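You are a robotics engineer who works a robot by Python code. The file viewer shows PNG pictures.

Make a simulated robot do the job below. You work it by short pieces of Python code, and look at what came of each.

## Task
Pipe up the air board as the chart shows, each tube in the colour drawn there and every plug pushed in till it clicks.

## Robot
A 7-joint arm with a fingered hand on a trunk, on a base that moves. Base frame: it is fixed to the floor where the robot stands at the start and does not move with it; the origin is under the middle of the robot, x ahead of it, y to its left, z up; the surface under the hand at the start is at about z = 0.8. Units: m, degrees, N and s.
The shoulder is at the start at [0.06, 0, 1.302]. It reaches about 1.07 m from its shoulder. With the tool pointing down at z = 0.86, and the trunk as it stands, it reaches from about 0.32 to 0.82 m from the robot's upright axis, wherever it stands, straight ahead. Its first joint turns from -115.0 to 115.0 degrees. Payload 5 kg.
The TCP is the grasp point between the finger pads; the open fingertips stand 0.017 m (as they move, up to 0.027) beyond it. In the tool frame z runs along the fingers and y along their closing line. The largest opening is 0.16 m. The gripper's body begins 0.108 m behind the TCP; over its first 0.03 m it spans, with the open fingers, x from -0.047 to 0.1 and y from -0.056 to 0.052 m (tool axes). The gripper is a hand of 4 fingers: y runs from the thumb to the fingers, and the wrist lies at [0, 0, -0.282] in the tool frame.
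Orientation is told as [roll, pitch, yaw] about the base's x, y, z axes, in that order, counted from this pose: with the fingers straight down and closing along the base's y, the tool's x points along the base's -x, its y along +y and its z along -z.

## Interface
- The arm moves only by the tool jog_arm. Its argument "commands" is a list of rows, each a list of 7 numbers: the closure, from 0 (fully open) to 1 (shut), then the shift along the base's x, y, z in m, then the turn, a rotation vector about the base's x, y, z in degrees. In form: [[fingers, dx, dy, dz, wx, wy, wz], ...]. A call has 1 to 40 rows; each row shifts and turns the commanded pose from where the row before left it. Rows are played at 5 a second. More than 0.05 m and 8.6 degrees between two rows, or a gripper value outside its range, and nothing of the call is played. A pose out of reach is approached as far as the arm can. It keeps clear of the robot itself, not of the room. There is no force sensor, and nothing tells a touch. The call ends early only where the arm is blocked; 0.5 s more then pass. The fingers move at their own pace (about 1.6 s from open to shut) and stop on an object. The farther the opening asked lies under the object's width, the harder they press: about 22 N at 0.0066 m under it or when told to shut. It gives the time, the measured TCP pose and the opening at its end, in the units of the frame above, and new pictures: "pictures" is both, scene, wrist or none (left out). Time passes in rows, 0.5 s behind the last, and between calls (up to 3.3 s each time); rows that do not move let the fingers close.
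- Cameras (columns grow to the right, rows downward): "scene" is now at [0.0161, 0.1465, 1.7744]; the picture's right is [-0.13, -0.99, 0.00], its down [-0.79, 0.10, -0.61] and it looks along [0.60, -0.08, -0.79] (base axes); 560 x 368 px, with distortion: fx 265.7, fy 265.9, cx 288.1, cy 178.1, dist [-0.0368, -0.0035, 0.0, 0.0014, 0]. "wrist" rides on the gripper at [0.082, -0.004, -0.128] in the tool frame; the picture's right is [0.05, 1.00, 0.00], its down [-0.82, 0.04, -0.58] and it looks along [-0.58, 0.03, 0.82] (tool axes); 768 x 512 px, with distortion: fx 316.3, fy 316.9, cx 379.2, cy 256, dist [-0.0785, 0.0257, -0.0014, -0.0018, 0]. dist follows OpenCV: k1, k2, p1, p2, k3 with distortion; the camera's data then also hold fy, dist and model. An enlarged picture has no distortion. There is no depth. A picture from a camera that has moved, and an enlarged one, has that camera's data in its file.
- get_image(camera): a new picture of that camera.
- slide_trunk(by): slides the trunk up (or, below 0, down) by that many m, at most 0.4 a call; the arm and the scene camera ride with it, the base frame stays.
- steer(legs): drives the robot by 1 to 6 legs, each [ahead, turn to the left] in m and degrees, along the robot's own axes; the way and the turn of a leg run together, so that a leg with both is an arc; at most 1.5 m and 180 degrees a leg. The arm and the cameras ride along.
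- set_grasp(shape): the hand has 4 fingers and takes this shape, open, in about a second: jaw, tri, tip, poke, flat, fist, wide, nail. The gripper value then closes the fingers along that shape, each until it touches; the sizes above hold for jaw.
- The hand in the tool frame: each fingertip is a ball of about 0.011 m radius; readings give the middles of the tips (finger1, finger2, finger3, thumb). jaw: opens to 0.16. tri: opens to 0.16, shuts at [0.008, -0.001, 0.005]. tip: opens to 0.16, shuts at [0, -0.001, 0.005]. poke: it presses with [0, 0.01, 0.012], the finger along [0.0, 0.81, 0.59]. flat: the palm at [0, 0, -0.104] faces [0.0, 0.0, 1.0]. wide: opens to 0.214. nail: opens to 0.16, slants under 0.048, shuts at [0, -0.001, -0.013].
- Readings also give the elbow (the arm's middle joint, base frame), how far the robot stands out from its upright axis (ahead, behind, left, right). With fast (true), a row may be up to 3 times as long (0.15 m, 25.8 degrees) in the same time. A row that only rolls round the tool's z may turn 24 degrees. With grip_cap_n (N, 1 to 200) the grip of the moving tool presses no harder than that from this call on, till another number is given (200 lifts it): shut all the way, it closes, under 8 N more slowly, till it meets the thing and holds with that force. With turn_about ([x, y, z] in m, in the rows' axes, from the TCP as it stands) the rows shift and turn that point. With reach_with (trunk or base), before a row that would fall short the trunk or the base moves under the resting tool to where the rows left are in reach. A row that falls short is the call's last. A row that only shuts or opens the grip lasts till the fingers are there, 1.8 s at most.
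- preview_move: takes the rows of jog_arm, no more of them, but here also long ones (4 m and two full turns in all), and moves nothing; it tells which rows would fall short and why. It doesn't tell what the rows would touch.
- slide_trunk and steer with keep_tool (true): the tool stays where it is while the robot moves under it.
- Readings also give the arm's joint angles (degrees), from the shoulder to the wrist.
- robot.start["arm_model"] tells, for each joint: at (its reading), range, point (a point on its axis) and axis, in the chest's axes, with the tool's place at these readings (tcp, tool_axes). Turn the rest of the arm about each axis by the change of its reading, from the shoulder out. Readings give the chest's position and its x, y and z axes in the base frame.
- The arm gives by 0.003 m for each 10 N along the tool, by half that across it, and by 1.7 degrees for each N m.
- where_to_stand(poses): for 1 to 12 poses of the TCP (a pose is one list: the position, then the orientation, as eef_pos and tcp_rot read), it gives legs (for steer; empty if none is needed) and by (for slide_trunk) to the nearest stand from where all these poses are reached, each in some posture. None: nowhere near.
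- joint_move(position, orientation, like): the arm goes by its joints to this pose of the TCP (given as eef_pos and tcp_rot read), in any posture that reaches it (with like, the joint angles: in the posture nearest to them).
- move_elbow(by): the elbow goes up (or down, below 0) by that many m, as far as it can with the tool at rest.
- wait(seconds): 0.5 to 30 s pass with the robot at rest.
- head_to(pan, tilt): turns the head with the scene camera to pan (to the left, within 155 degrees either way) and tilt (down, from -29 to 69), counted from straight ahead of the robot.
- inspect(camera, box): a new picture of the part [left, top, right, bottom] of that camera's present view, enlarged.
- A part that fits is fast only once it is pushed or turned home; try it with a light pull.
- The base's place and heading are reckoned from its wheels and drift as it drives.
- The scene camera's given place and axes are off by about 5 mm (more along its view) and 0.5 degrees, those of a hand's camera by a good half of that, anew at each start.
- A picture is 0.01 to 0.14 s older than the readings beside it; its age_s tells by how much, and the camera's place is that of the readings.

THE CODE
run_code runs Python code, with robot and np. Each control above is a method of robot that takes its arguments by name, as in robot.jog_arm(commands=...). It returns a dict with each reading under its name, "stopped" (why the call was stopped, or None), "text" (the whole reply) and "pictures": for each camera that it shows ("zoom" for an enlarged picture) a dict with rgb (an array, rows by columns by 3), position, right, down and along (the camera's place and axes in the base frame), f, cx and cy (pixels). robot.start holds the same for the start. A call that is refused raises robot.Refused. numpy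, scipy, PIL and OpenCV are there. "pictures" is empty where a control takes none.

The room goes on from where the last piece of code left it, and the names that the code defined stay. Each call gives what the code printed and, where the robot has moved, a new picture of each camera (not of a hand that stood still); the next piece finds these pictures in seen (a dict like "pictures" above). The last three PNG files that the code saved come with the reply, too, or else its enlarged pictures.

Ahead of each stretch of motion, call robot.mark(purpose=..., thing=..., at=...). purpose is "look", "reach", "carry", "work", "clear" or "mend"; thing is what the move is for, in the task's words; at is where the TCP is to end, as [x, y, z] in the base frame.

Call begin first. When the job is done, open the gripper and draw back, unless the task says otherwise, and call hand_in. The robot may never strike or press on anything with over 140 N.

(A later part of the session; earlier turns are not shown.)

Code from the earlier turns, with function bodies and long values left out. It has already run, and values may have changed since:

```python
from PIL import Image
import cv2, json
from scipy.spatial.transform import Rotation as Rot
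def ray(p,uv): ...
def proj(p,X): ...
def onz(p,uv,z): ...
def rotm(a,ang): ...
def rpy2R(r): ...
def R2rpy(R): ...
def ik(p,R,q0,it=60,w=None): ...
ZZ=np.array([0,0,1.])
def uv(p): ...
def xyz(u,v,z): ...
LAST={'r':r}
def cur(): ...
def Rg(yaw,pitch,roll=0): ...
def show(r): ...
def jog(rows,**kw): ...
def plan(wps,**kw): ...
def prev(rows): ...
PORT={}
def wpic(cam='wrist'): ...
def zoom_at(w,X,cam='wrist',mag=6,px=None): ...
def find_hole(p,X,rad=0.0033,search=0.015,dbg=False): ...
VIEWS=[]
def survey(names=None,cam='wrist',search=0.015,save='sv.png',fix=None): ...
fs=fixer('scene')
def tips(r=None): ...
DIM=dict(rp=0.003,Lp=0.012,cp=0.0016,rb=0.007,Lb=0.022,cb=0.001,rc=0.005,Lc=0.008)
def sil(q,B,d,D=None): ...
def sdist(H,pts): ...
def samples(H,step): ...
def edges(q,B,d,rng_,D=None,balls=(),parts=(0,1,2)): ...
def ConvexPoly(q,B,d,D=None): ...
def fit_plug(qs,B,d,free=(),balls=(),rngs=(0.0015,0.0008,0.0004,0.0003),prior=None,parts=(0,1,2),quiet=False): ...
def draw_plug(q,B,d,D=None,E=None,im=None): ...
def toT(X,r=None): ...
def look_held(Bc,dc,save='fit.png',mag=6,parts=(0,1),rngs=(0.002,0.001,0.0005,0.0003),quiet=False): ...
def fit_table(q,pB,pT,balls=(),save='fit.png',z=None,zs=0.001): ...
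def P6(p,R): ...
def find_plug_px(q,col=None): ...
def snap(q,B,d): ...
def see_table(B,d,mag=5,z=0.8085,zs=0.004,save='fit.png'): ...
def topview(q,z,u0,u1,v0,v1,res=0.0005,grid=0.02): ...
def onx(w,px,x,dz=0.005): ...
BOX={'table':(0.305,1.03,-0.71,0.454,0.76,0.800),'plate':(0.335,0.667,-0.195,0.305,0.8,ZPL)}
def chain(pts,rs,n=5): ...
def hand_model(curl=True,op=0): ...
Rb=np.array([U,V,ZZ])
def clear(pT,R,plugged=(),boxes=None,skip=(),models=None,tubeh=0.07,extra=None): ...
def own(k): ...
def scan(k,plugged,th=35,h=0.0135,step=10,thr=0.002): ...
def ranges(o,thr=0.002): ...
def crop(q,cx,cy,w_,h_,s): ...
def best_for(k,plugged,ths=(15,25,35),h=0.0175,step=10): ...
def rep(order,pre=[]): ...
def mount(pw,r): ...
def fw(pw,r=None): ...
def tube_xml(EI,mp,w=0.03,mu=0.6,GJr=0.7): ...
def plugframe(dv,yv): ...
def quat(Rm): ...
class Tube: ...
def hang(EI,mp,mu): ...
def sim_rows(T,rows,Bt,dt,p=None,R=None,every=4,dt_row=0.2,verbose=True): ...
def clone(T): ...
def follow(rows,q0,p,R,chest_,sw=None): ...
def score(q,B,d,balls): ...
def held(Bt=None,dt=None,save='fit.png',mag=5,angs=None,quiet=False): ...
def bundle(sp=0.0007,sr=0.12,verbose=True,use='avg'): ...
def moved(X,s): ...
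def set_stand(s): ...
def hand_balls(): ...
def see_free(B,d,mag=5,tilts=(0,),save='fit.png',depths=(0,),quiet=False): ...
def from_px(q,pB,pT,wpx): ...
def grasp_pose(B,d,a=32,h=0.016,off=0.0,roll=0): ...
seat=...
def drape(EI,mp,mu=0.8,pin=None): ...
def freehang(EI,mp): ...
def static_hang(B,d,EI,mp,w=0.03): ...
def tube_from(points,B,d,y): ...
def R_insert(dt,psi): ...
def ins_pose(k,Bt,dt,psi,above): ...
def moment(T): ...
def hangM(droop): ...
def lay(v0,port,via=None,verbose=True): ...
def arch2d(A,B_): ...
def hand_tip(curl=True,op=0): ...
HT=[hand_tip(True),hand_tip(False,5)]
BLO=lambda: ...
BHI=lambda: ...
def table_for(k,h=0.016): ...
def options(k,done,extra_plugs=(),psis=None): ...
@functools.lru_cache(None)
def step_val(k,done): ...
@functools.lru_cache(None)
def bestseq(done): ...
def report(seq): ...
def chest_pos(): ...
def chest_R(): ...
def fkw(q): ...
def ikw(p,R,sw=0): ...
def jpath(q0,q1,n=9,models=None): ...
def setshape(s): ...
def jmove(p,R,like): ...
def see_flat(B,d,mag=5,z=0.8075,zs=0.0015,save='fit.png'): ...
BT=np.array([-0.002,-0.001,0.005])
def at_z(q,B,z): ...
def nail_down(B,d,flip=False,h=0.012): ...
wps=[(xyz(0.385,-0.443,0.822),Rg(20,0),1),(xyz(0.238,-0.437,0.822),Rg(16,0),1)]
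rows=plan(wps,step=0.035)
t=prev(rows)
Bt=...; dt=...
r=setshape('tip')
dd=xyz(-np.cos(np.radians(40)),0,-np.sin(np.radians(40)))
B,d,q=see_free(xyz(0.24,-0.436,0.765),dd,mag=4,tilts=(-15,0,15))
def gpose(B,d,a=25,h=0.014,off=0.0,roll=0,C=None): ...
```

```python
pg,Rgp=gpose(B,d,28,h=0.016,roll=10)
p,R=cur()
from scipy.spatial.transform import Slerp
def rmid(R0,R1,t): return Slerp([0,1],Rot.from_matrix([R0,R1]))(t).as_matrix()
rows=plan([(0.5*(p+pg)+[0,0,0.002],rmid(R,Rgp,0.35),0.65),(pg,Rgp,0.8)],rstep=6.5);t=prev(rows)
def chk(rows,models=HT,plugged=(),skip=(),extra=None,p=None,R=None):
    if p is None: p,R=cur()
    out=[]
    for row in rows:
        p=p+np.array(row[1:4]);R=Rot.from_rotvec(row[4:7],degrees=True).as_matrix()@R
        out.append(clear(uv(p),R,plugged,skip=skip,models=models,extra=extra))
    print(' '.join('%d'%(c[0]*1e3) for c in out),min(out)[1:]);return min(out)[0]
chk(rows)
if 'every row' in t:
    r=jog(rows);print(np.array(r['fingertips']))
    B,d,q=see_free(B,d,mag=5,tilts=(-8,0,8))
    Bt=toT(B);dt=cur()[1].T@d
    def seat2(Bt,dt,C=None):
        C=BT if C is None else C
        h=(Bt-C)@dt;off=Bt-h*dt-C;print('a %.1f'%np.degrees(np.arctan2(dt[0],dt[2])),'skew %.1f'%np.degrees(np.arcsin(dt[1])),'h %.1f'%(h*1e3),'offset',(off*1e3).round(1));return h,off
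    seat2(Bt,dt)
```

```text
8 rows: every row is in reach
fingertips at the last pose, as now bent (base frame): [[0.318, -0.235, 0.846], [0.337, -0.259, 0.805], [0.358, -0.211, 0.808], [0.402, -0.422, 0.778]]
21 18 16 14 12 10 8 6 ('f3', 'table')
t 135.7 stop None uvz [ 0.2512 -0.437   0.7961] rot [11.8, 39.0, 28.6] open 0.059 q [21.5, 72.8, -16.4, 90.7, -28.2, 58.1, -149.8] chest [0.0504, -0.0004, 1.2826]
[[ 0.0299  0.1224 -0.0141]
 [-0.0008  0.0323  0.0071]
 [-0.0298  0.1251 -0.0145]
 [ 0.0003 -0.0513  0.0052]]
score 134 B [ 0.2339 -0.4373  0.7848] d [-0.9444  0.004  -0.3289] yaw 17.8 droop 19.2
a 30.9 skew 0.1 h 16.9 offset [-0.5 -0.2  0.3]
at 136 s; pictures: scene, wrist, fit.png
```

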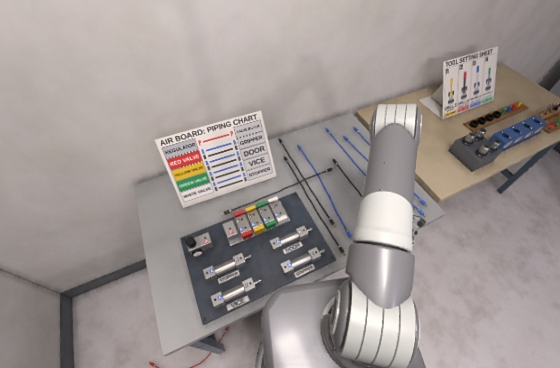

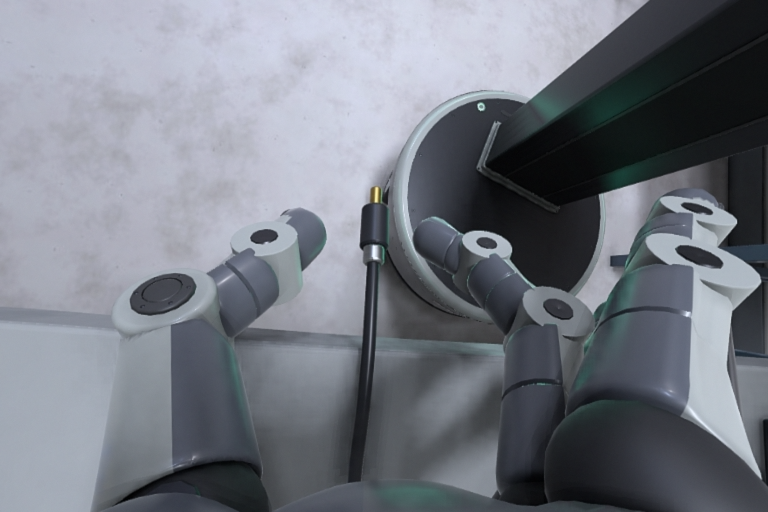

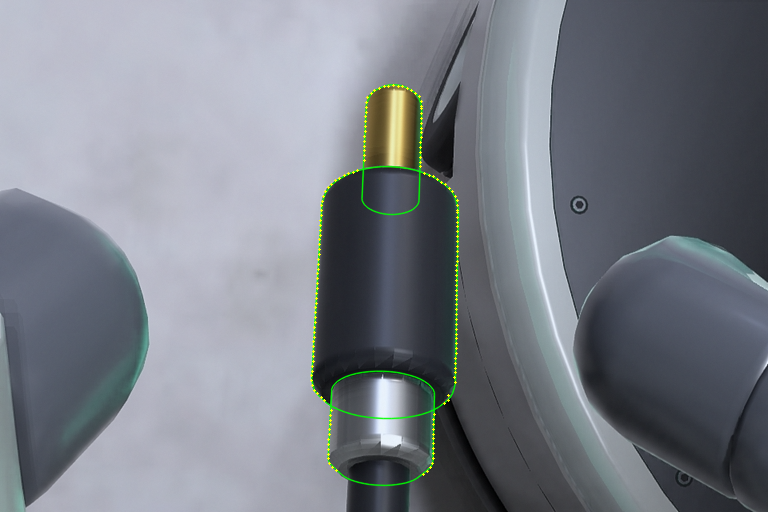

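```python
rr=robot.get_image(camera='wrist');print([k for k in rr.keys()]);print(rr['text'][:600])
w=fw(rr['pictures']['wrist']);p,R=cur()
q=fw(zoom_at(w,p+R@BT,mag=4))
im=q['rgb'].copy()
def circ(im,q,C,r,col):
    l=C-q['position'];l/=np.linalg.norm(l);e1=np.cross(l,[1,0,0.3]);e1/=np.linalg.norm(e1);e2=np.cross(l,e1);th=np.linspace(0,2*np.pi,60)
    P_=proj(q,C+r*(np.outer(np.cos(th),e1)+np.outer(np.sin(th),e2)));cv2.polylines(im,[np.round(P_*8).astype(np.int32)],True,col,1,cv2.LINE_AA,3)
for y_ in (0.027,-0.029):
    circ(im,q,p+R@np.array([-0.002,y_,0.007 if y_>0 else 0.0045]),0.011,(0,255,0))
Image.fromarray(im).save('z.png')
```

```text
['stopped', 'text', 'taken', 'pictures']
taken
at 136 s; pictures: z.png
```

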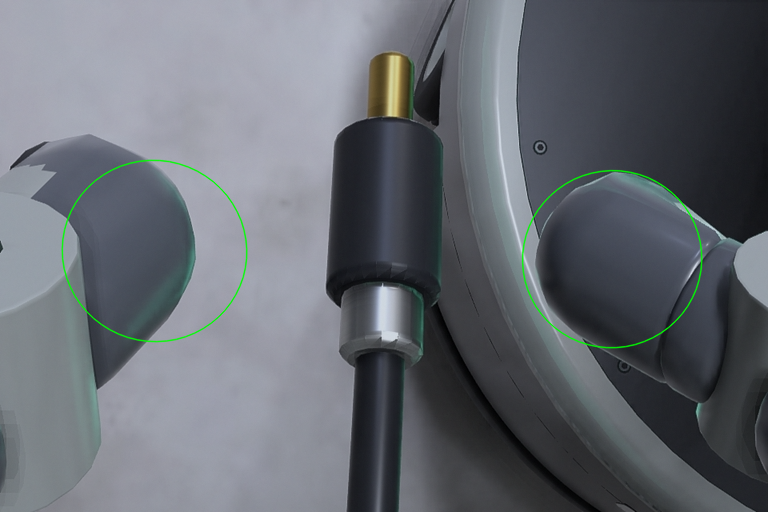

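```python
r=jog([[0.86,0,0,0,0,0,0],[1,0,0,0,0,0,0],[1,0,0,0,0,0,0]],grip_cap_n=12);print(np.array(r['fingertips']))
def held2(Bt,dt,angs=(),mag=5,save='fit.png'):
    w=fw(wpic());p,R=cur();T=tips();o=R@np.array([-0.002,0,0]);balls=[(T[1]+o,0.0110),(T[3]+o,0.0128)]
    cands=[(Bt,dt)];h=(Bt-BT)@dt
    for a_ in angs:
        dd=rotm(np.array([0,1.,0]),np.radians(a_))@dt;cands.append((BT+h*dd,dd))
    q=fw(zoom_at(w,p+R@(Bt-0.006*dt),mag=mag));best=None
    for b_,d_ in cands:
        try:
            B=snap(q,p+R@b_,R@d_);B,d,D,E=fit_plug([q],B,R@d_,balls=balls,rngs=(0.0015,0.001,0.0005,0.0003),quiet=True);s=score(q,B,d,balls)
        except Exception as ex: continue
        if best is None or s>best[0]: best=(s,B,d,E)
    s,B,d,E=best
    if save: Image.fromarray(draw_plug(q,B,d,None,E[0])).save(save)
    Bt=R.T@(B-p);dt=R.T@d;print('score %.0f'%s,'tool B',(Bt*1e3).round(1),'world d',uv(d),'B',uv(B));seat2(Bt,dt)
    return Bt,dt,B,d,q
Bt,dt,B,d,q=held2(Bt,dt,angs=(-15,15))
```

```text
t 138.5 stop None uvz [ 0.2512 -0.437   0.7958] rot [11.8, 39.0, 28.6] open 0.0115 q [21.5, 72.8, -16.4, 90.8, -28.2, 58.0, -149.8] chest [0.0505, -0.0003, 1.2826]
[[ 0.03    0.1087 -0.003 ]
 [-0.0004  0.0133  0.0062]
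 [-0.03    0.1071 -0.0028]
 [ 0.0003 -0.0174  0.0024]]
score 84 tool B [ 6.  -1.  18.8] world d [-0.9426 -0.0116 -0.3338] B [ 0.2345 -0.4372  0.7851]
a 30.8 skew -0.8 h 16.0 offset [-0.2  0.2  0.1]
at 139 s; pictures: scene, wrist, fit.png
```

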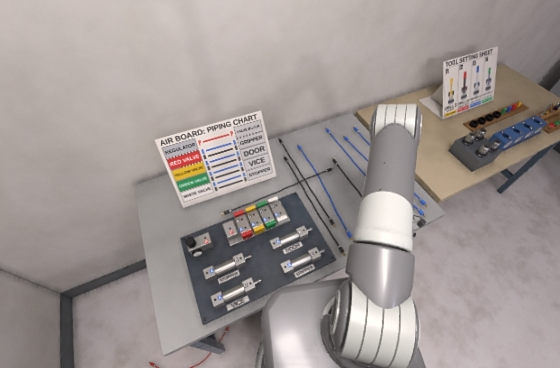

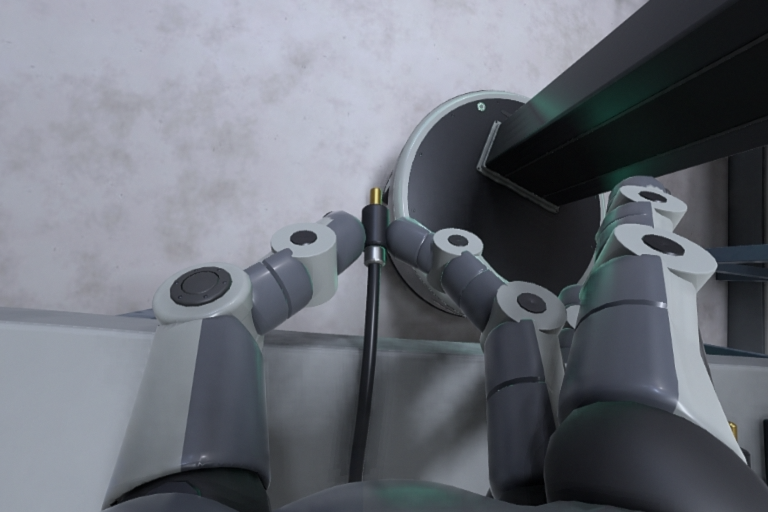

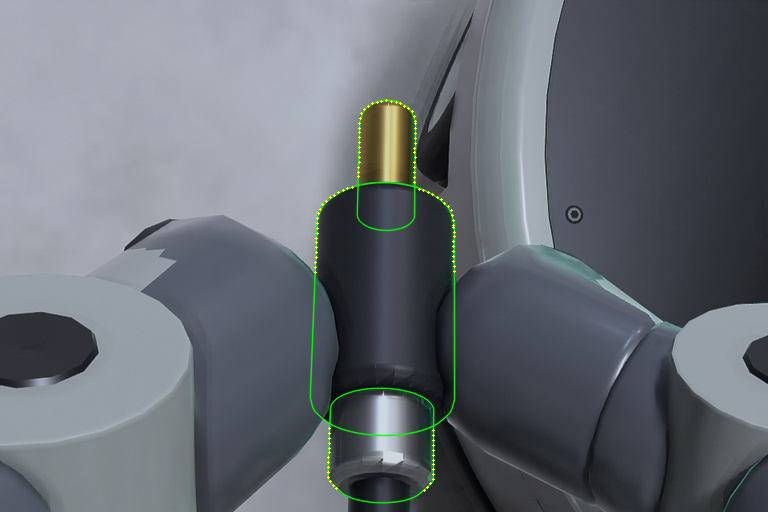

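```python
p,R=cur()
def mk_tube():
    return tube_from(np.array([[0.30,-0.437,0.803],[0.4,-0.438,0.803],[0.55,-0.438,0.803],[0.705,-0.435,0.807]]),uv(B),Rb@d,Rb@R[:,1])
def sim2(T,rows,Bt,dt,p=None,R=None,every=1):
    if p is None: p,R=cur()
    Ms=[]
    for i,row in enumerate(rows):
        p=p+np.array(row[1:4]);R=Rot.from_rotvec(row[4:7],degrees=True).as_matrix()@R
        T.go(Rb@(p+R@Bt),Rb@R@dt,Rb@R[:,1],0.2);Ms.append(moment(T))
    T.rest(0.7);Ms.append(moment(T));Ms=np.array(Ms)
    print('hinge mNm',(Ms[:,1]*1e3).round(0));print('other',(Ms[:,2]*1e3).round(0))
    P_=T.pts();print('end',T.end()[0].round(3),T.end()[1].round(2),'top',P_[P_[:,2].argmax()].round(3));return P_
for psi in (20,-40):
    pi_,Ri=ins_pose('doorB',Bt,dt,psi,0.03)
    rows=plan([(xyz(0.275,-0.41,0.87),rmid(R,Ri,0.35),1),(xyz(0.39,-0.24,0.92),rmid(R,Ri,0.8),1),(pi_,Ri,1)],step=0.035,rstep=6)
    print('psi',psi);prev(rows);chk(rows,skip=own('doorB'))
    print(follow(rows,LAST['r']['joint angles'],*cur(),chest_pos())[::3].round(0))
    P_=sim2(mk_tube(),rows,Bt,dt)
```

```text
psi 20
16 rows: every row is in reach
fingertips at the last pose, as now bent (base frame): [[0.392, 0.091, 0.888], [0.475, 0.034, 0.895], [0.434, 0.121, 0.918], [0.493, 0.009, 0.897]]
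14 31 41 50 57 64 74 84 85 78 67 52 45 40 34 29 ('f3', 'table')
[[  23.   70.  -16.   94.  -27.   55. -150.    1.]
 [  31.   54.   -9.  110.  -22.   40. -156.    1.]
 [  42.   43.    2.  122.  -14.   28. -162.    1.]
 [  53.   37.   20.  136.   -3.   12. -164.    1.]
 [  60.   43.   34.  144.    4.   -8. -161.    1.]
 [  56.   55.   38.  146.    8.  -27. -156.    1.]]
hinge mNm [ 8. 10. 12. 12. 13. 12. 11. 11. 13. 14. 13. 13. 12. 10.  9.  8.  7.]
other [ -2.  -2.  -3.  -3.  -4.  -4.  -4.  -4.  -5.  -5.  -7.  -9. -11. -13. -15. -17. -17.]
end [ 0.752 -0.438  0.806] [ 0.65 -0.71 -0.27] top [ 0.52  -0.181  0.968]
psi -40
17 rows: would fall short: row 12, 13, 14, 15, 16, 17 (row 12: joint 4 at its end (1 is at the shoulder); short by 0.007 m and 1.0 degrees; the last pose is in reach with the trunk moved by 0.05 m; with reach_with the robot looks for a place from which the rows are in reach)
fingertips at the last pose, as now bent (base frame): [[0.496, 0.138, 0.888], [0.488, 0.038, 0.895], [0.543, 0.117, 0.918], [0.475, 0.009, 0.897]]
10 18 20 28 40 51 62 74 80 65 56 48 46 39 38 31 26 ('f3', 'table')
[[  22.   70.  -16.   94.  -27.   55. -149.    1.]
 [  27.   56.  -14.  108.  -18.   40. -142.    1.]
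 [  31.   44.   -9.  122.   -8.   23. -135.    1.]
 [  30.   35.   -0.  139.    7.    0. -122.    1.]
 [  24.   35.   12.  147.   26.  -29. -103.    0.]
 [   8.   44.   20.  147.   49.  -55.  -83.    0.]]
hinge mNm [ 8. 10. 11. 12. 12. 13. 12. 12. 12. 13. 13. 13. 13. 13. 15. 17. 18. 18.]
other [-1. -1. -0.  0.  1.  1.  1. -0. -1. -2. -3. -2. -1. -1. -1. -2. -2. -2.]
end [ 0.755 -0.432  0.806] [ 0.65 -0.7  -0.28] top [ 0.52  -0.18   0.969]
at 139 s; pictures: scene, wrist
```

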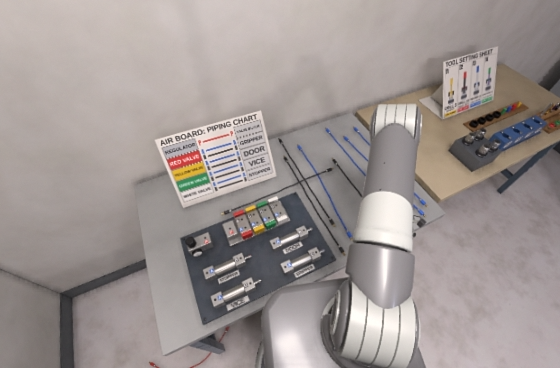

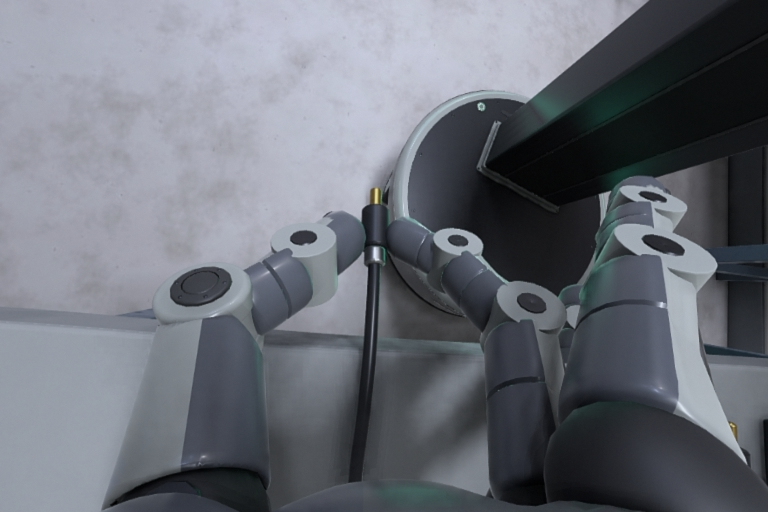

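```python
pi_,Ri=ins_pose('doorB',Bt,dt,20,0.035)
robot.mark(purpose='carry',thing='black tube plug to DOOR port B',at=list(map(float,pi_)))
r=robot.slide_trunk(by=0.08);LAST['r']=r;show(r)
p,R=cur()
rows=plan([(xyz(0.385,-0.26,0.92),rmid(R,Ri,0.7),1),(pi_,Ri,1)],step=0.035,rstep=6)
t=prev(rows);c=chk(rows,skip=own('doorB'))
print(follow(rows,LAST['r']['joint angles'],*cur(),chest_pos())[::3].round(0))
Bt,dt,B,d,q=held2(Bt,dt,angs=(-15,15))
```

```text
t 140.1 stop None uvz [ 0.2502 -0.4388  0.8748] rot [11.8, 39.0, 28.6] open 0.0115 q [20.7, 72.6, -17.4, 91.1, -26.9, 57.9, -150.8] chest [0.0504, 0.001, 1.3583]
14 rows: every row is in reach
fingertips at the last pose, as now bent (base frame): [[0.404, 0.085, 0.888], [0.476, 0.037, 0.901], [0.446, 0.115, 0.919], [0.494, 0.011, 0.903]]
70 76 80 85 91 95 86 81 73 56 48 41 38 33 ('f1', 'gripA')
[[  21.   70.  -16.   94.  -26.   55. -151.    1.]
 [  26.   57.   -8.  111.  -18.   36. -151.    1.]
 [  36.   49.    5.  124.  -10.   16. -152.    1.]
 [  48.   51.   19.  134.   -5.   -5. -152.    1.]
 [  49.   62.   27.  140.   -2.  -30. -148.    1.]]
score 85 tool B [ 6.4 -1.1 18.6] world d [-0.9536 -0.0188 -0.3004] B [ 0.2333 -0.4391  0.8645]
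a 32.8 skew -0.9 h 16.0 offset [-0.3  0.2  0.2]
at 141 s; pictures: scene, wrist, fit.png
```

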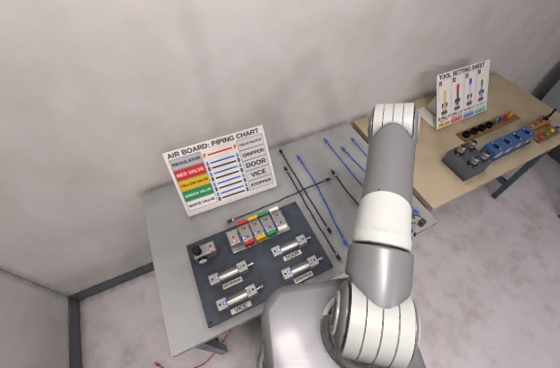

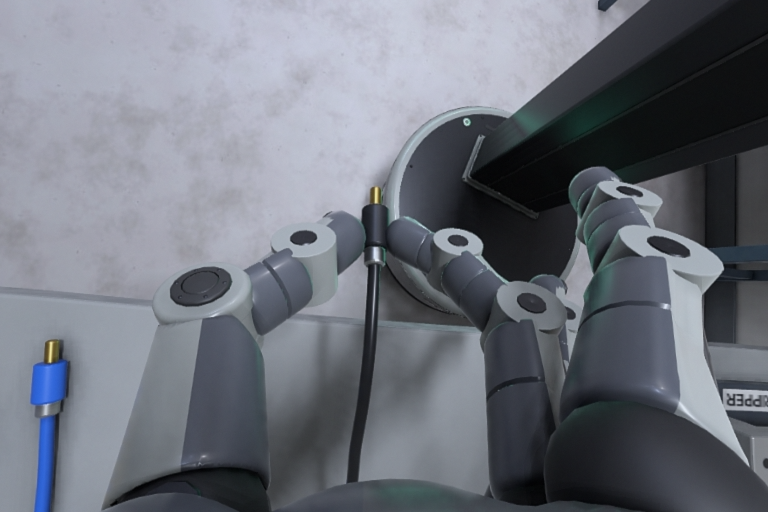

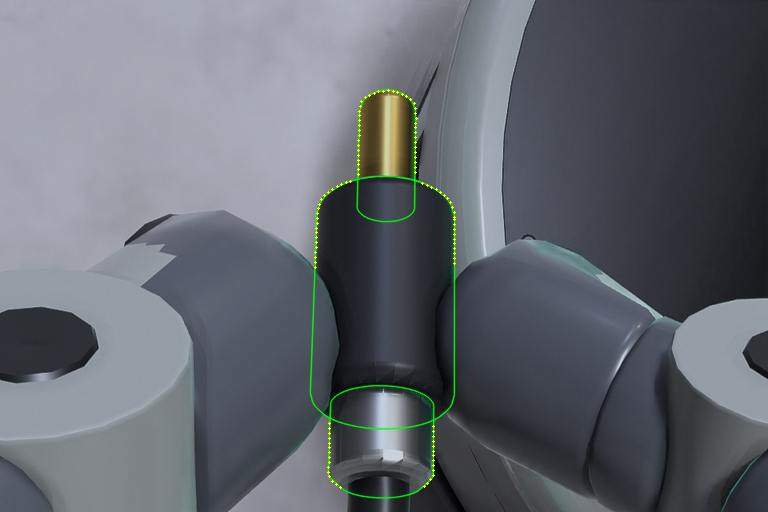

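```python
r=jog(rows,grip_cap_n=12)
Bt,dt,B,d,q=held2(Bt,dt,angs=(-10,15,30))
print('port',uv(PORT['doorB']))
```

```text
t 143.9 stop None uvz [ 0.4665 -0.1255  0.9061] rot [0.9, -30.7, 37.5] open 0.0115 q [45.1, 63.7, 25.3, 139.6, -4.7, -35.4, -141.3] chest [0.0497, 0.0013, 1.3613]
score 94 tool B [ 7.6 -0.9 18.6] world d [-0.1521 -0.0371 -0.9877] B [ 0.4695 -0.1251  0.8862]
a 39.7 skew 0.2 h 16.6 offset [-1.   0.1  0.8]
port [ 0.4695 -0.1259  0.8509]
at 145 s; pictures: scene, wrist, fit.png
```

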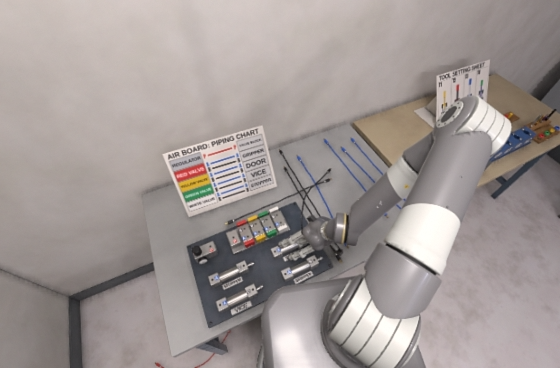

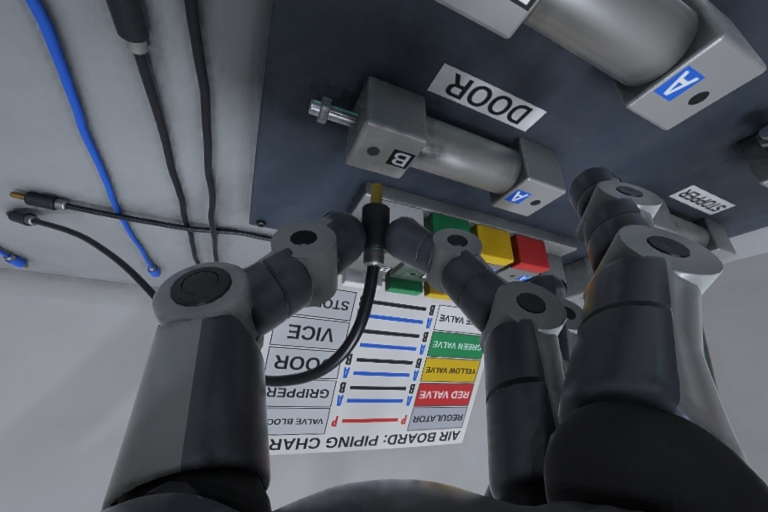

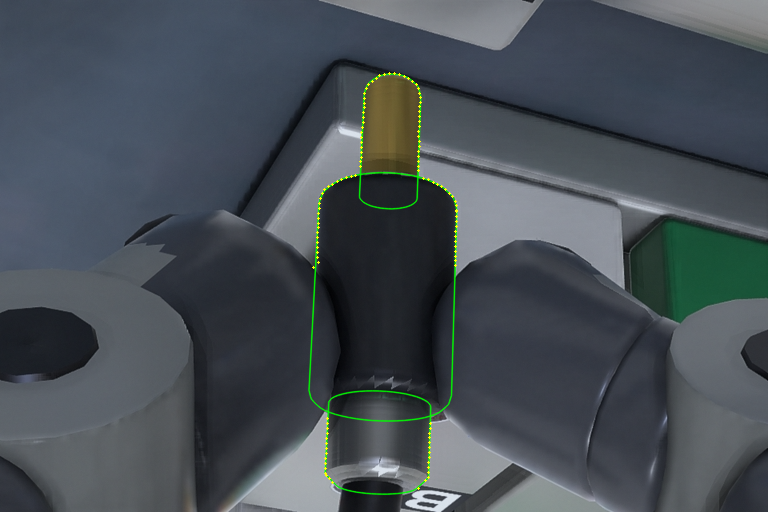

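```python
v=survey(['doorB','doorA','gripA'],fix=fw)
for psi in (0,10,15,20,25,30,35,40):
    pi_,Ri=ins_pose('doorB',Bt,dt,psi,0.0)
    qq,ok=ik(pi_-chest_pos(),Ri,np.array(LAST['r']['joint angles']))
    print(psi,clear(uv(pi_),Ri,skip=own('doorB'),models=HT),qq.round(0),ok)
print(np.array(LAST['r']['fingertips']))
```

```text
doorB d [-0.126 -1.779] rad 3.53 rms 0.04 sc 0.44
doorA d [ 0.3066 -1.9478] rad 3.46 rms 0.05 sc 0.61
gripA d [ 0.473  -1.5048] rad 3.50 rms 0.04 sc 0.64
0 (np.float64(-5.0366148549909825e-05), 'f1', 'doorA') [  52.   83.   25.  140.    5.  -68. -132.] True
10 (np.float64(0.009549047584414836), 'f1', 'gripA') [  53.   79.   24.  138.   -7.  -55. -138.] True
15 (np.float64(0.0025734235376401564), 'f1', 'gripA') [  54.   77.   23.  137.  -12.  -49. -140.] True
20 (np.float64(0.0007342412251136275), 'f1', 'gripA') [  55.   76.   23.  136.  -18.  -42. -142.] True
25 (np.float64(0.00074688605130834), 'f1', 'gripA') [  56.   76.   24.  134.  -24.  -36. -144.] True
30 (np.float64(-0.0013222323765044522), 'f1', 'gripbar') [  57.   75.   25.  132.  -31.  -29. -145.] True
35 (np.float64(-0.0066424039529721195), 'f1', 'gripbar') [  59.   75.   26.  130.  -37.  -22. -147.] True
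40 (np.float64(-0.008020781046296601), 'f1', 'gripbar') [  62.   76.   29.  128.  -44.  -15. -149.] True
[[ 0.03    0.0947  0.0054]
 [-0.0004  0.0133  0.0062]
 [-0.0307  0.0939  0.0036]
 [ 0.0003 -0.0174  0.0024]]
at 150 s; pictures: sv.png
```

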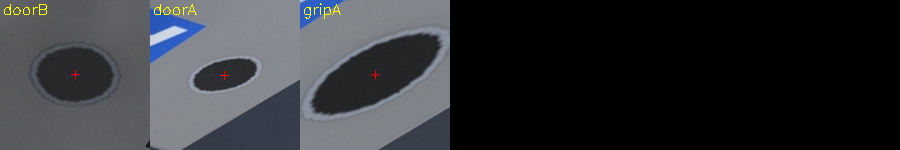

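```python
def hole_now(k,X=None,save='hole.png'):
    X=PORT[k] if X is None else X
    w=fw(wpic());pz=fw(zoom_at(w,X,mag=6));h=find_hole(pz,X,search=0.005)
    im=pz['rgb'].copy()
    if h is None: print('no hole');Image.fromarray(im).save(save);return None
    Xh=onz(pz,h['px'],X[2]);th=np.linspace(0,2*np.pi,50)
    cv2.polylines(im,[np.round(proj(pz,Xh+h['rad']*np.c_[np.cos(th),np.sin(th),0*th])*8).astype(np.int32)],True,(255,0,0),1,cv2.LINE_AA,3)
    Image.fromarray(im).save(save)
    print(k,'hole shift',((Xh-PORT[k])*1e3).round(2),'rad %.2f rms %.2f n %d'%(h['rad']*1e3,h['rms']*1e3,h['n']));return Xh
Xh=PORT['doorB']+[0,-0.0018,0]
Ri=R_insert(dt,10);pi_=Xh+[0,0,0.019]-Ri@Bt
rows=plan([(pi_,Ri,1)],rstep=4);t=prev(rows);chk(rows,skip=own('doorB'))
if 'every row' in t:
    r=jog(rows,grip_cap_n=12)
    Bt,dt,B,d,q=held2(Bt,dt,angs=(8,));Xh2=hole_now('doorB',Xh)
    if Xh2 is not None: print('tip-hole',((B+0.0129*d-Xh2)*1e3).round(2))
```

```text
5 rows: every row is in reach
fingertips at the last pose, as now bent (base frame): [[0.393, 0.115, 0.879], [0.479, 0.03, 0.883], [0.433, 0.137, 0.918], [0.488, 0.01, 0.886]]
32 29 27 25 22 ('f1', 'doorA')
t 155.0 stop None uvz [ 0.4612 -0.1275  0.8879] rot [-0.3, -39.5, 28.2] open 0.0 q [52.9, 75.6, 24.3, 140.7, -5.8, -54.9, -136.7] chest [0.0497, 0.0009, 1.3613]
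no pin seen
no pin seen
score 5 tool B [ 6.9 -1.4 20.1] world d [ 0.1125  0.0473 -0.9925] B [ 0.4688 -0.1276  0.868 ]
a 32.7 skew 1.8 h 17.5 offset [-0.5 -1.   0.4]
doorB hole shift [-3.28 -2.47  0.  ] rad 3.47 rms 0.04 n 40
tip-hole [4.3  1.61 4.28]
at 155 s; pictures: scene, wrist, fit.png, hole.png
```

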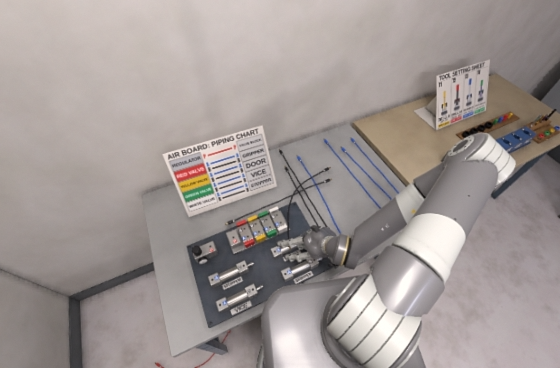

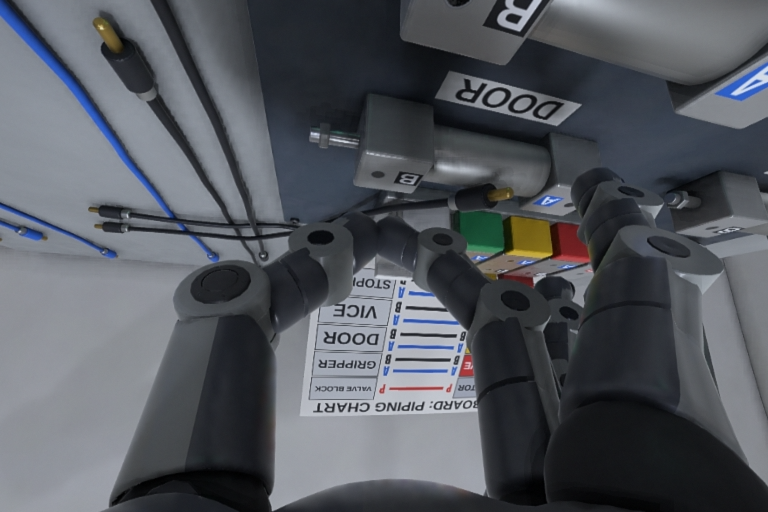

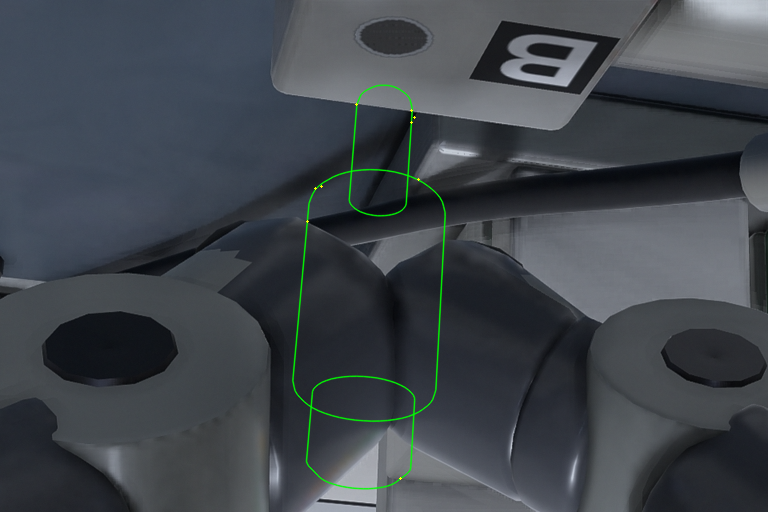

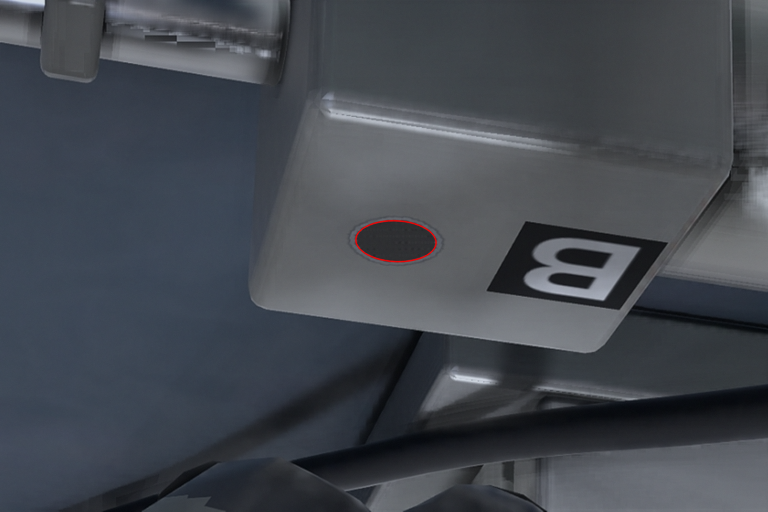

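```python
v=VIEWS[-1];r0=v['r'];w0=fw(v['pic'],r0)
p0=np.array(r0['eef_pos']);R0=rpy2R(r0['tcp_rot'])
a_=np.radians(39.7);d0=R0@np.array([np.sin(a_),0,np.cos(a_)]);B0=p0+R0@np.array([0.0076,-0.0009,0.0186])
im=w0['rgb'][160:310,300:450];im=cv2.resize(im,None,fx=5,fy=5,interpolation=cv2.INTER_CUBIC)
for H_ in sil(w0,B0,d0,None):
    cv2.polylines(im,[np.round(((H_-[300,160]+0.5)*5-0.5)*8).astype(np.int32)],True,(0,255,0),1,cv2.LINE_AA,3)
Image.fromarray(im).save('a.png');print(v['pic'].keys(),v['pic'].get('age_s'))
z=robot.inspect(camera='scene',box=[215,140,395,260])['pictures']['zoom'];Image.fromarray(z['rgb']).save('b.png')
z=robot.inspect(camera='wrist',box=[330,130,590,303])['pictures']['zoom'];Image.fromarray(z['rgb']).save('c.png')
```

```text
dict_keys(['position', 'right', 'down', 'along', 'f', 'cx', 'cy', 'fy', 'dist', 'model', 'age_s', 'rgb']) 0.122
at 155 s; pictures: a.png, b.png, c.png
```

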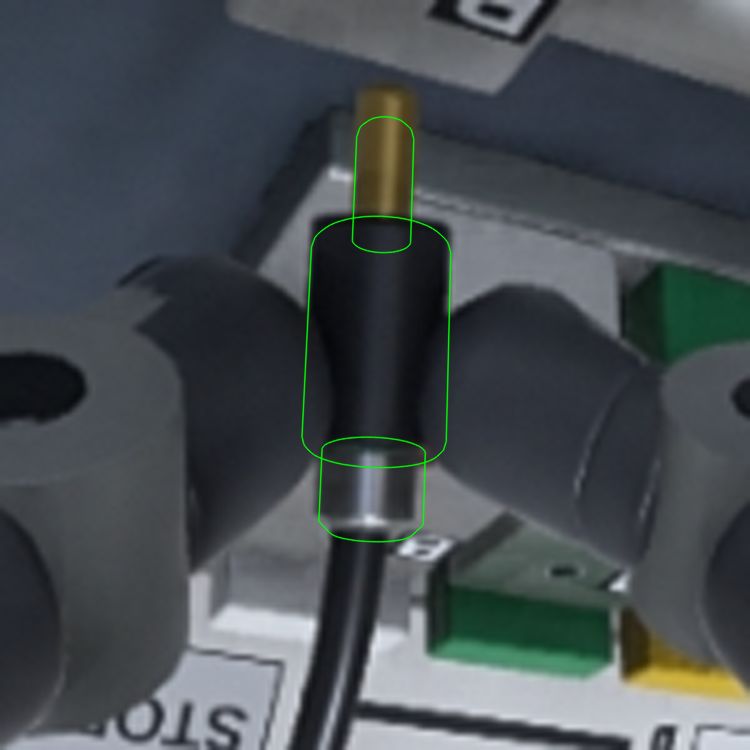

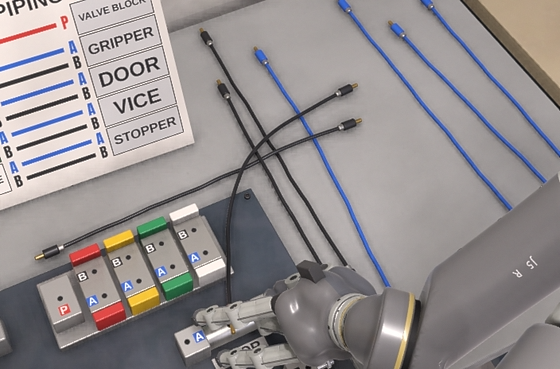

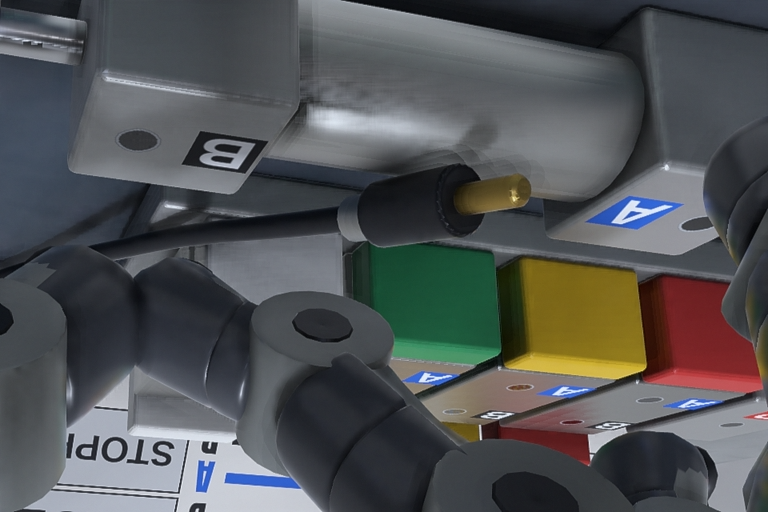

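```python
import time
t0=time.time();w=fw(wpic());t1=time.time()
q=fw(zoom_at(w,None,mag=6,px=(483,198)));t2=time.time()
Image.fromarray(q['rgb']).save('a.png')
print('get',t1-t0,'inspect',t2-t1)
print(DIM)
ws=fs(wpic('scene'));qs=fs(zoom_at(ws,xyz(0.49,-0.07,0.85),cam='scene',mag=6));Image.fromarray(qs['rgb']).save('b.png')
```

```text
get 1.310401201248169 inspect 1.3861660957336426
{'rp': 0.00293, 'Lp': 0.0129, 'cp': 0.0016, 'rb': 0.007, 'Lb': 0.022, 'cb': 0.0013, 'rc': 0.005, 'Lc': 0.008}
at 155 s; pictures: a.png, b.png
```

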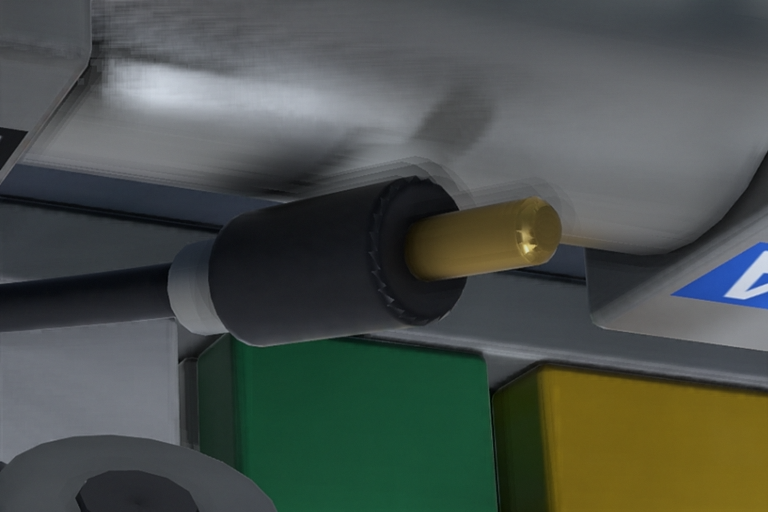

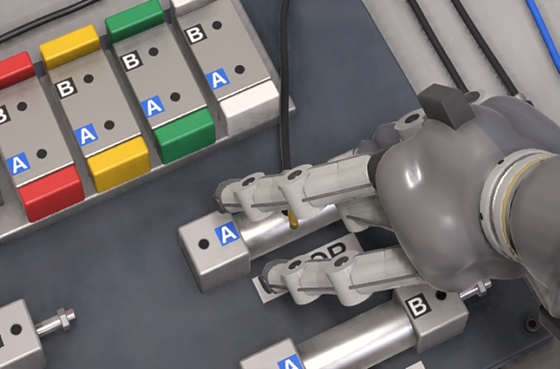

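```python
B,d=from_px(q,(420,250),(545,228),150)
best=None
for t_ in (25,35,45):
    los=B-q['position'];los/=np.linalg.norm(los);ax=np.cross(d,-los);ax/=np.linalg.norm(ax);dd=rotm(ax,np.radians(t_))@d
    b_,dd,D,E=fit_plug([q],B,dd,rngs=(0.002,0.001,0.0005,0.0003),quiet=True);s=score(q,b_,dd,())
    print(s,uv(b_),uv(dd))
    if best is None or s>best[0]: best=(s,b_,dd,E)
s,B,d,E=best;Image.fromarray(draw_plug(q,B,d,None,E[0])).save('a.png')
im=draw_plug(qs,B,d);Image.fromarray(im).save('b.png')
print('heading',np.degrees(np.arctan2(-d[1],-d[0])),'droop',np.degrees(np.arcsin(-d[2])))
for k in ('doorbar','doorA','doorB','valves','fcap','bcap','rail','gripbar'): print(k,BOX[k])
for k,S in HT[1].items(): print(k,len(S),S[[0,len(S)//2,-1]].round(3).tolist())
```

```text
105.03521436671475 [ 0.4481 -0.0751  0.8414] [-0.9111 -0.2665 -0.3143]
105.06412681866779 [ 0.4481 -0.0751  0.8414] [-0.9111 -0.2665 -0.3143]
105.0599680695959 [ 0.4481 -0.0751  0.8414] [-0.9111 -0.2666 -0.3143]
heading 34.30536114432918 droop 18.318786320759045
doorbar (np.float64(0.45793487441165137), np.float64(0.4839348744116514), np.float64(-0.12563909128002715), np.float64(-0.004081040003710243), 0.8, 0.845)
doorA (np.float64(0.45343487441165137), np.float64(0.4884348744116514), np.float64(-0.029196387038344058), np.float64(0.006303612961655947), 0.8, 0.85)
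doorB (np.float64(0.45343487441165137), np.float64(0.4884348744116514), np.float64(-0.13639526804911856), np.float64(-0.10189526804911855), 0.8, 0.85)
valves (0.554, 0.629, -0.094, 0.091, 0.8, 0.86)
fcap (0.539, 0.555, -0.094, 0.091, 0.8, 0.859)
bcap (0.628, 0.64, -0.093, 0.09, 0.8, 0.872)
rail (0.545, 0.638, -0.106, 0.14400000000000002, 0.8, 0.824)
gripbar (np.float64(0.36328116024707297), np.float64(0.389281160247073), np.float64(-0.12466329223070358), np.float64(-0.0031201943258684977), 0.8, 0.845)
thumb 36 [[0.0, -0.022, 0.004, 0.012], [0.01, -0.027, -0.02, 0.004], [0.012, -0.052, -0.064, 0.004]]
f2 36 [[0.0, 0.02, 0.006, 0.01], [0.01, 0.044, -0.017, 0.004], [0.012, 0.055, -0.064, 0.004]]
f1 36 [[0.03, 0.124, -0.014, 0.01], [0.04, 0.116, -0.036, 0.004], [0.042, 0.083, -0.075, 0.004]]
f3 36 [[-0.03, 0.124, -0.014, 0.01], [-0.02, 0.116, -0.036, 0.004], [-0.018, 0.083, -0.075, 0.004]]
palm 10 [[-0.022, -0.026, -0.135, 0.03], [0.0, 0.0, -0.19, 0.045], [-0.052, 0.0, -0.17, 0.018]]
cam 9 [[0.081, -0.013, -0.146, 0.01], [0.099, -0.013, -0.146, 0.01], [0.06, -0.004, -0.14, 0.01]]
at 155 s; pictures: a.png, b.png
```

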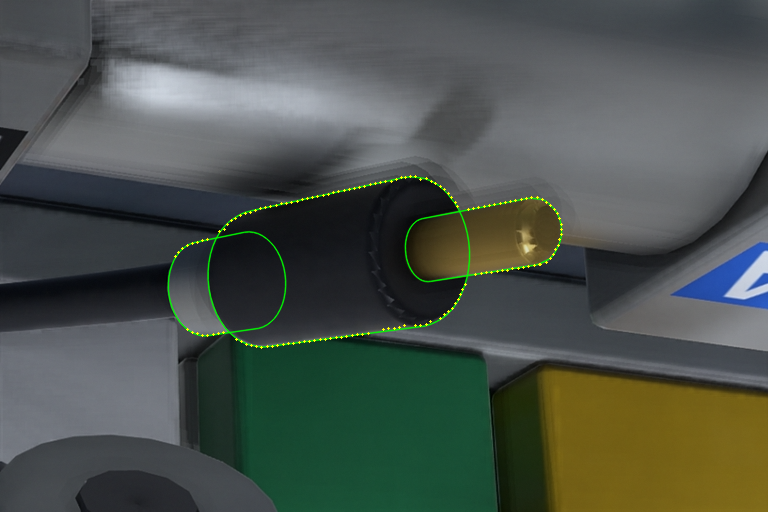

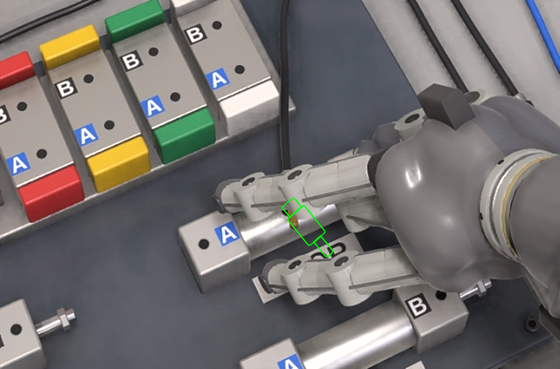

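```python
im=qs['rgb'].copy()
for k in PORT:
    c=proj(qs,PORT[k]);cv2.drawMarker(im,(int(round(c[0])),int(round(c[1]))),(255,0,0),cv2.MARKER_CROSS,7,1)
Image.fromarray(cv2.resize(im,None,fx=2,fy=2,interpolation=cv2.INTER_CUBIC)).save('b.png')
o1,r1=ray(q,(545,230));o2,r2=ray(qs,(294,226))
A=np.c_[r1,-r2];tt=np.linalg.lstsq(A,o2-o1,rcond=None)[0];print(tt,uv(o1+tt[0]*r1),uv(o2+tt[1]*r2))
print(q['f'],q['cx'],q['cy'],uv(q['position']))
w=fw(wpic());im=w['rgb'].copy()
for k in PORT:
    if (PORT[k]-w['position'])@w['along']>0.05:
        c=proj(w,PORT[k])
        if abs(c).max()<2000: cv2.drawMarker(im,(int(round(c[0])),int(round(c[1]))),(255,0,0),cv2.MARKER_CROSS,7,1)
Image.fromarray(draw_plug(w,B,d,im=im)).save('a.png')
```

```text
[0.1989 1.0781] [ 0.4466 -0.0591  0.8329] [ 0.4627 -0.0659  0.8399]
1824.6 -230.2 600.7 [ 0.3566 -0.2316  0.8742]
at 155 s; pictures: b.png, a.png
```

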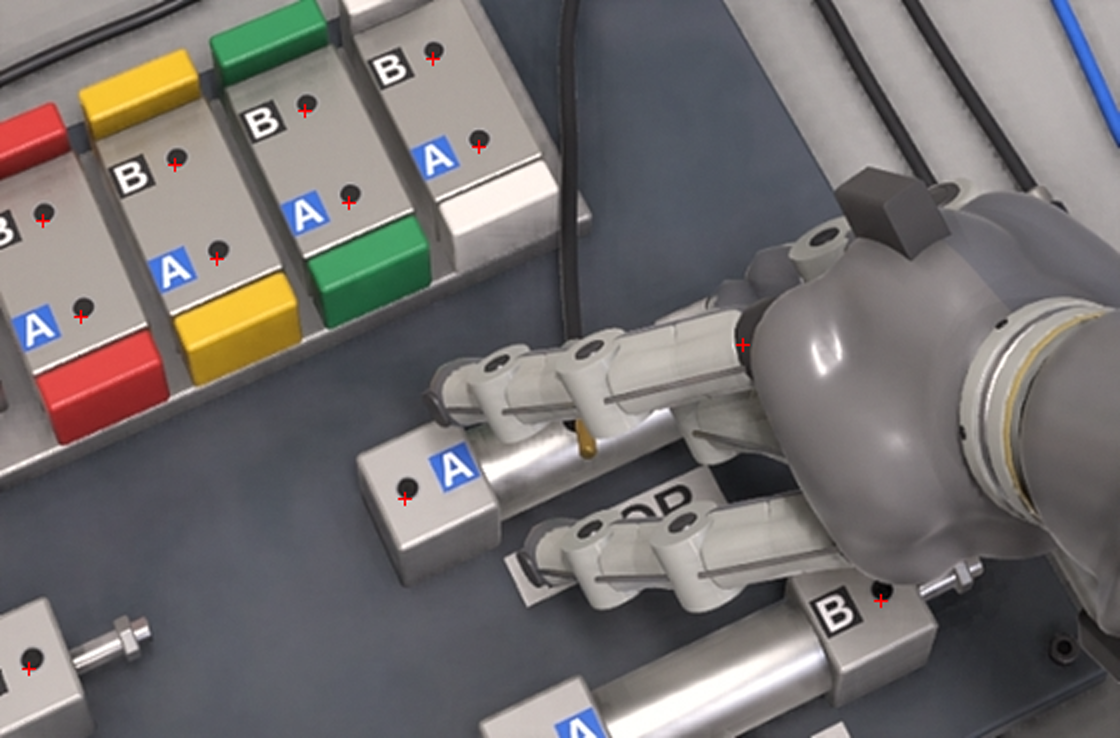

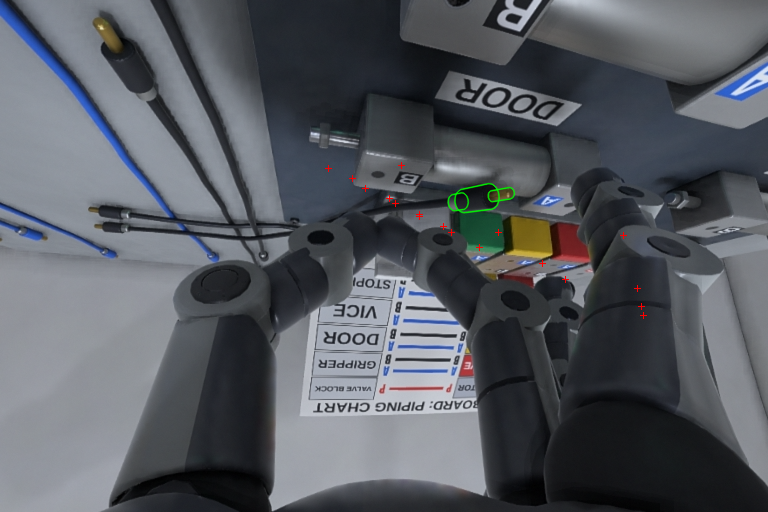

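```python
import types
used={}
for n_,f_ in list(globals().items()):
    if isinstance(f_,types.FunctionType) and f_.__globals__ is globals():
        def names_(co):
            import dis
            s_={i.argval for i in dis.get_instructions(co) if i.opname=='LOAD_GLOBAL'}
            for c_ in co.co_consts:
                if isinstance(c_,types.CodeType): s_|=names_(c_)
            return s_
        for g_ in names_(f_.__code__):
            if g_ in globals() and not callable(globals()[g_]) and not isinstance(globals()[g_],types.ModuleType): used.setdefault(g_,[]).append(n_)
print({k_:v_[:4] for k_,v_ in used.items()})
R0=np.diag([-1.,1,-1])
```

```text
{'robot': ['zoom', 'jog', 'prev', 'wpic'], 'U': ['uv', 'xyz', 'topview'], 'V': ['uv', 'xyz', 'topview'], 'TA0': ['fk'], 'JP': ['fk'], 'JA': ['fk'], 'q_at': ['fk'], 'TCP0': ['fk'], 'R0': ['rpy2R', 'R2rpy'], 'JR': ['ik', 'iks'], 'rng': ['iks'], 'ZZ': ['xyz', 'res', 'swivel', 'topview'], 'e': ['res'], 'BL': ['res'], 'BR': ['res'], 'z1': ['res'], 'LW': ['wrist_of'], 'SH': ['swivel'], 'LAST': ['cur', 'jog', 'survey', 'fw'], 'GR': ['jog', 'plan', 'setshape'], 'PORT': ['survey', 'set_stand', 'ins_pose', 'hole_now'], 'VIEWS': ['survey', 'bundle'], 'PORT0': ['bundle', 'set_stand'], 'GRP': ['bundle'], 'NAMES': ['bundle', 'set_stand', 'table_for'], 'CAL': ['bundle', 'fixer', 'fw', 'fs'], 'MR': ['fw'], 'MP': ['fw', 'table_for'], 'G': ['tcp_for'], 'DIM': ['sil', 'ConvexPoly', 'fit_plug'], 'ZP': ['fit_table'], 'p': ['onx'], 'R': ['onx', 'mk_tube'], 'Rb': ['clear', 'scan', 'sim_rows', 'table_for'], 'HM': ['clear', 'hand_tip'], 'BOX': ['clear', 'own', 'tube_xml', 'BLO'], 'PU': ['clear', 'scan', 'rep', 'lay'], 'GP': ['scan'], 'LT': ['tube_xml', 'tube_from'], 'NS': ['tube_xml', 'static_hang', 'tube_from', 'hangM'], 'SL': ['tube_xml',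 'static_hang', 'tube_from', 'hangM'], 'Bu': ['hang'], 'yu': ['hang'], 'Pu': ['hang'], 'hu': ['hang'], 'pts': ['hang'], 'du': ['hang'], 'BC': ['seat', 'grasp_pose', 'nail_down'], 'yh': ['freehang'], 'dh': ['freehang'], 'Bh': ['freehang'], 'EI0': ['tube_from', 'lay', 'arch2d'], 'MP0': ['tube_from', 'lay'], 'SA': ['table_for'], 'PSI': ['table_for'], 'ARCH': ['table_for'], 'THS': ['table_for'], 'GT': ['table_for'], 'TAB': ['options'], 'PAIRS': ['options', 'report'], 'BT': ['gpose', 'seat2', 'held2'], 'B': ['mk_tube'], 'd': ['mk_tube']}
at 155 s; pictures: none, as the robot has not moved
```

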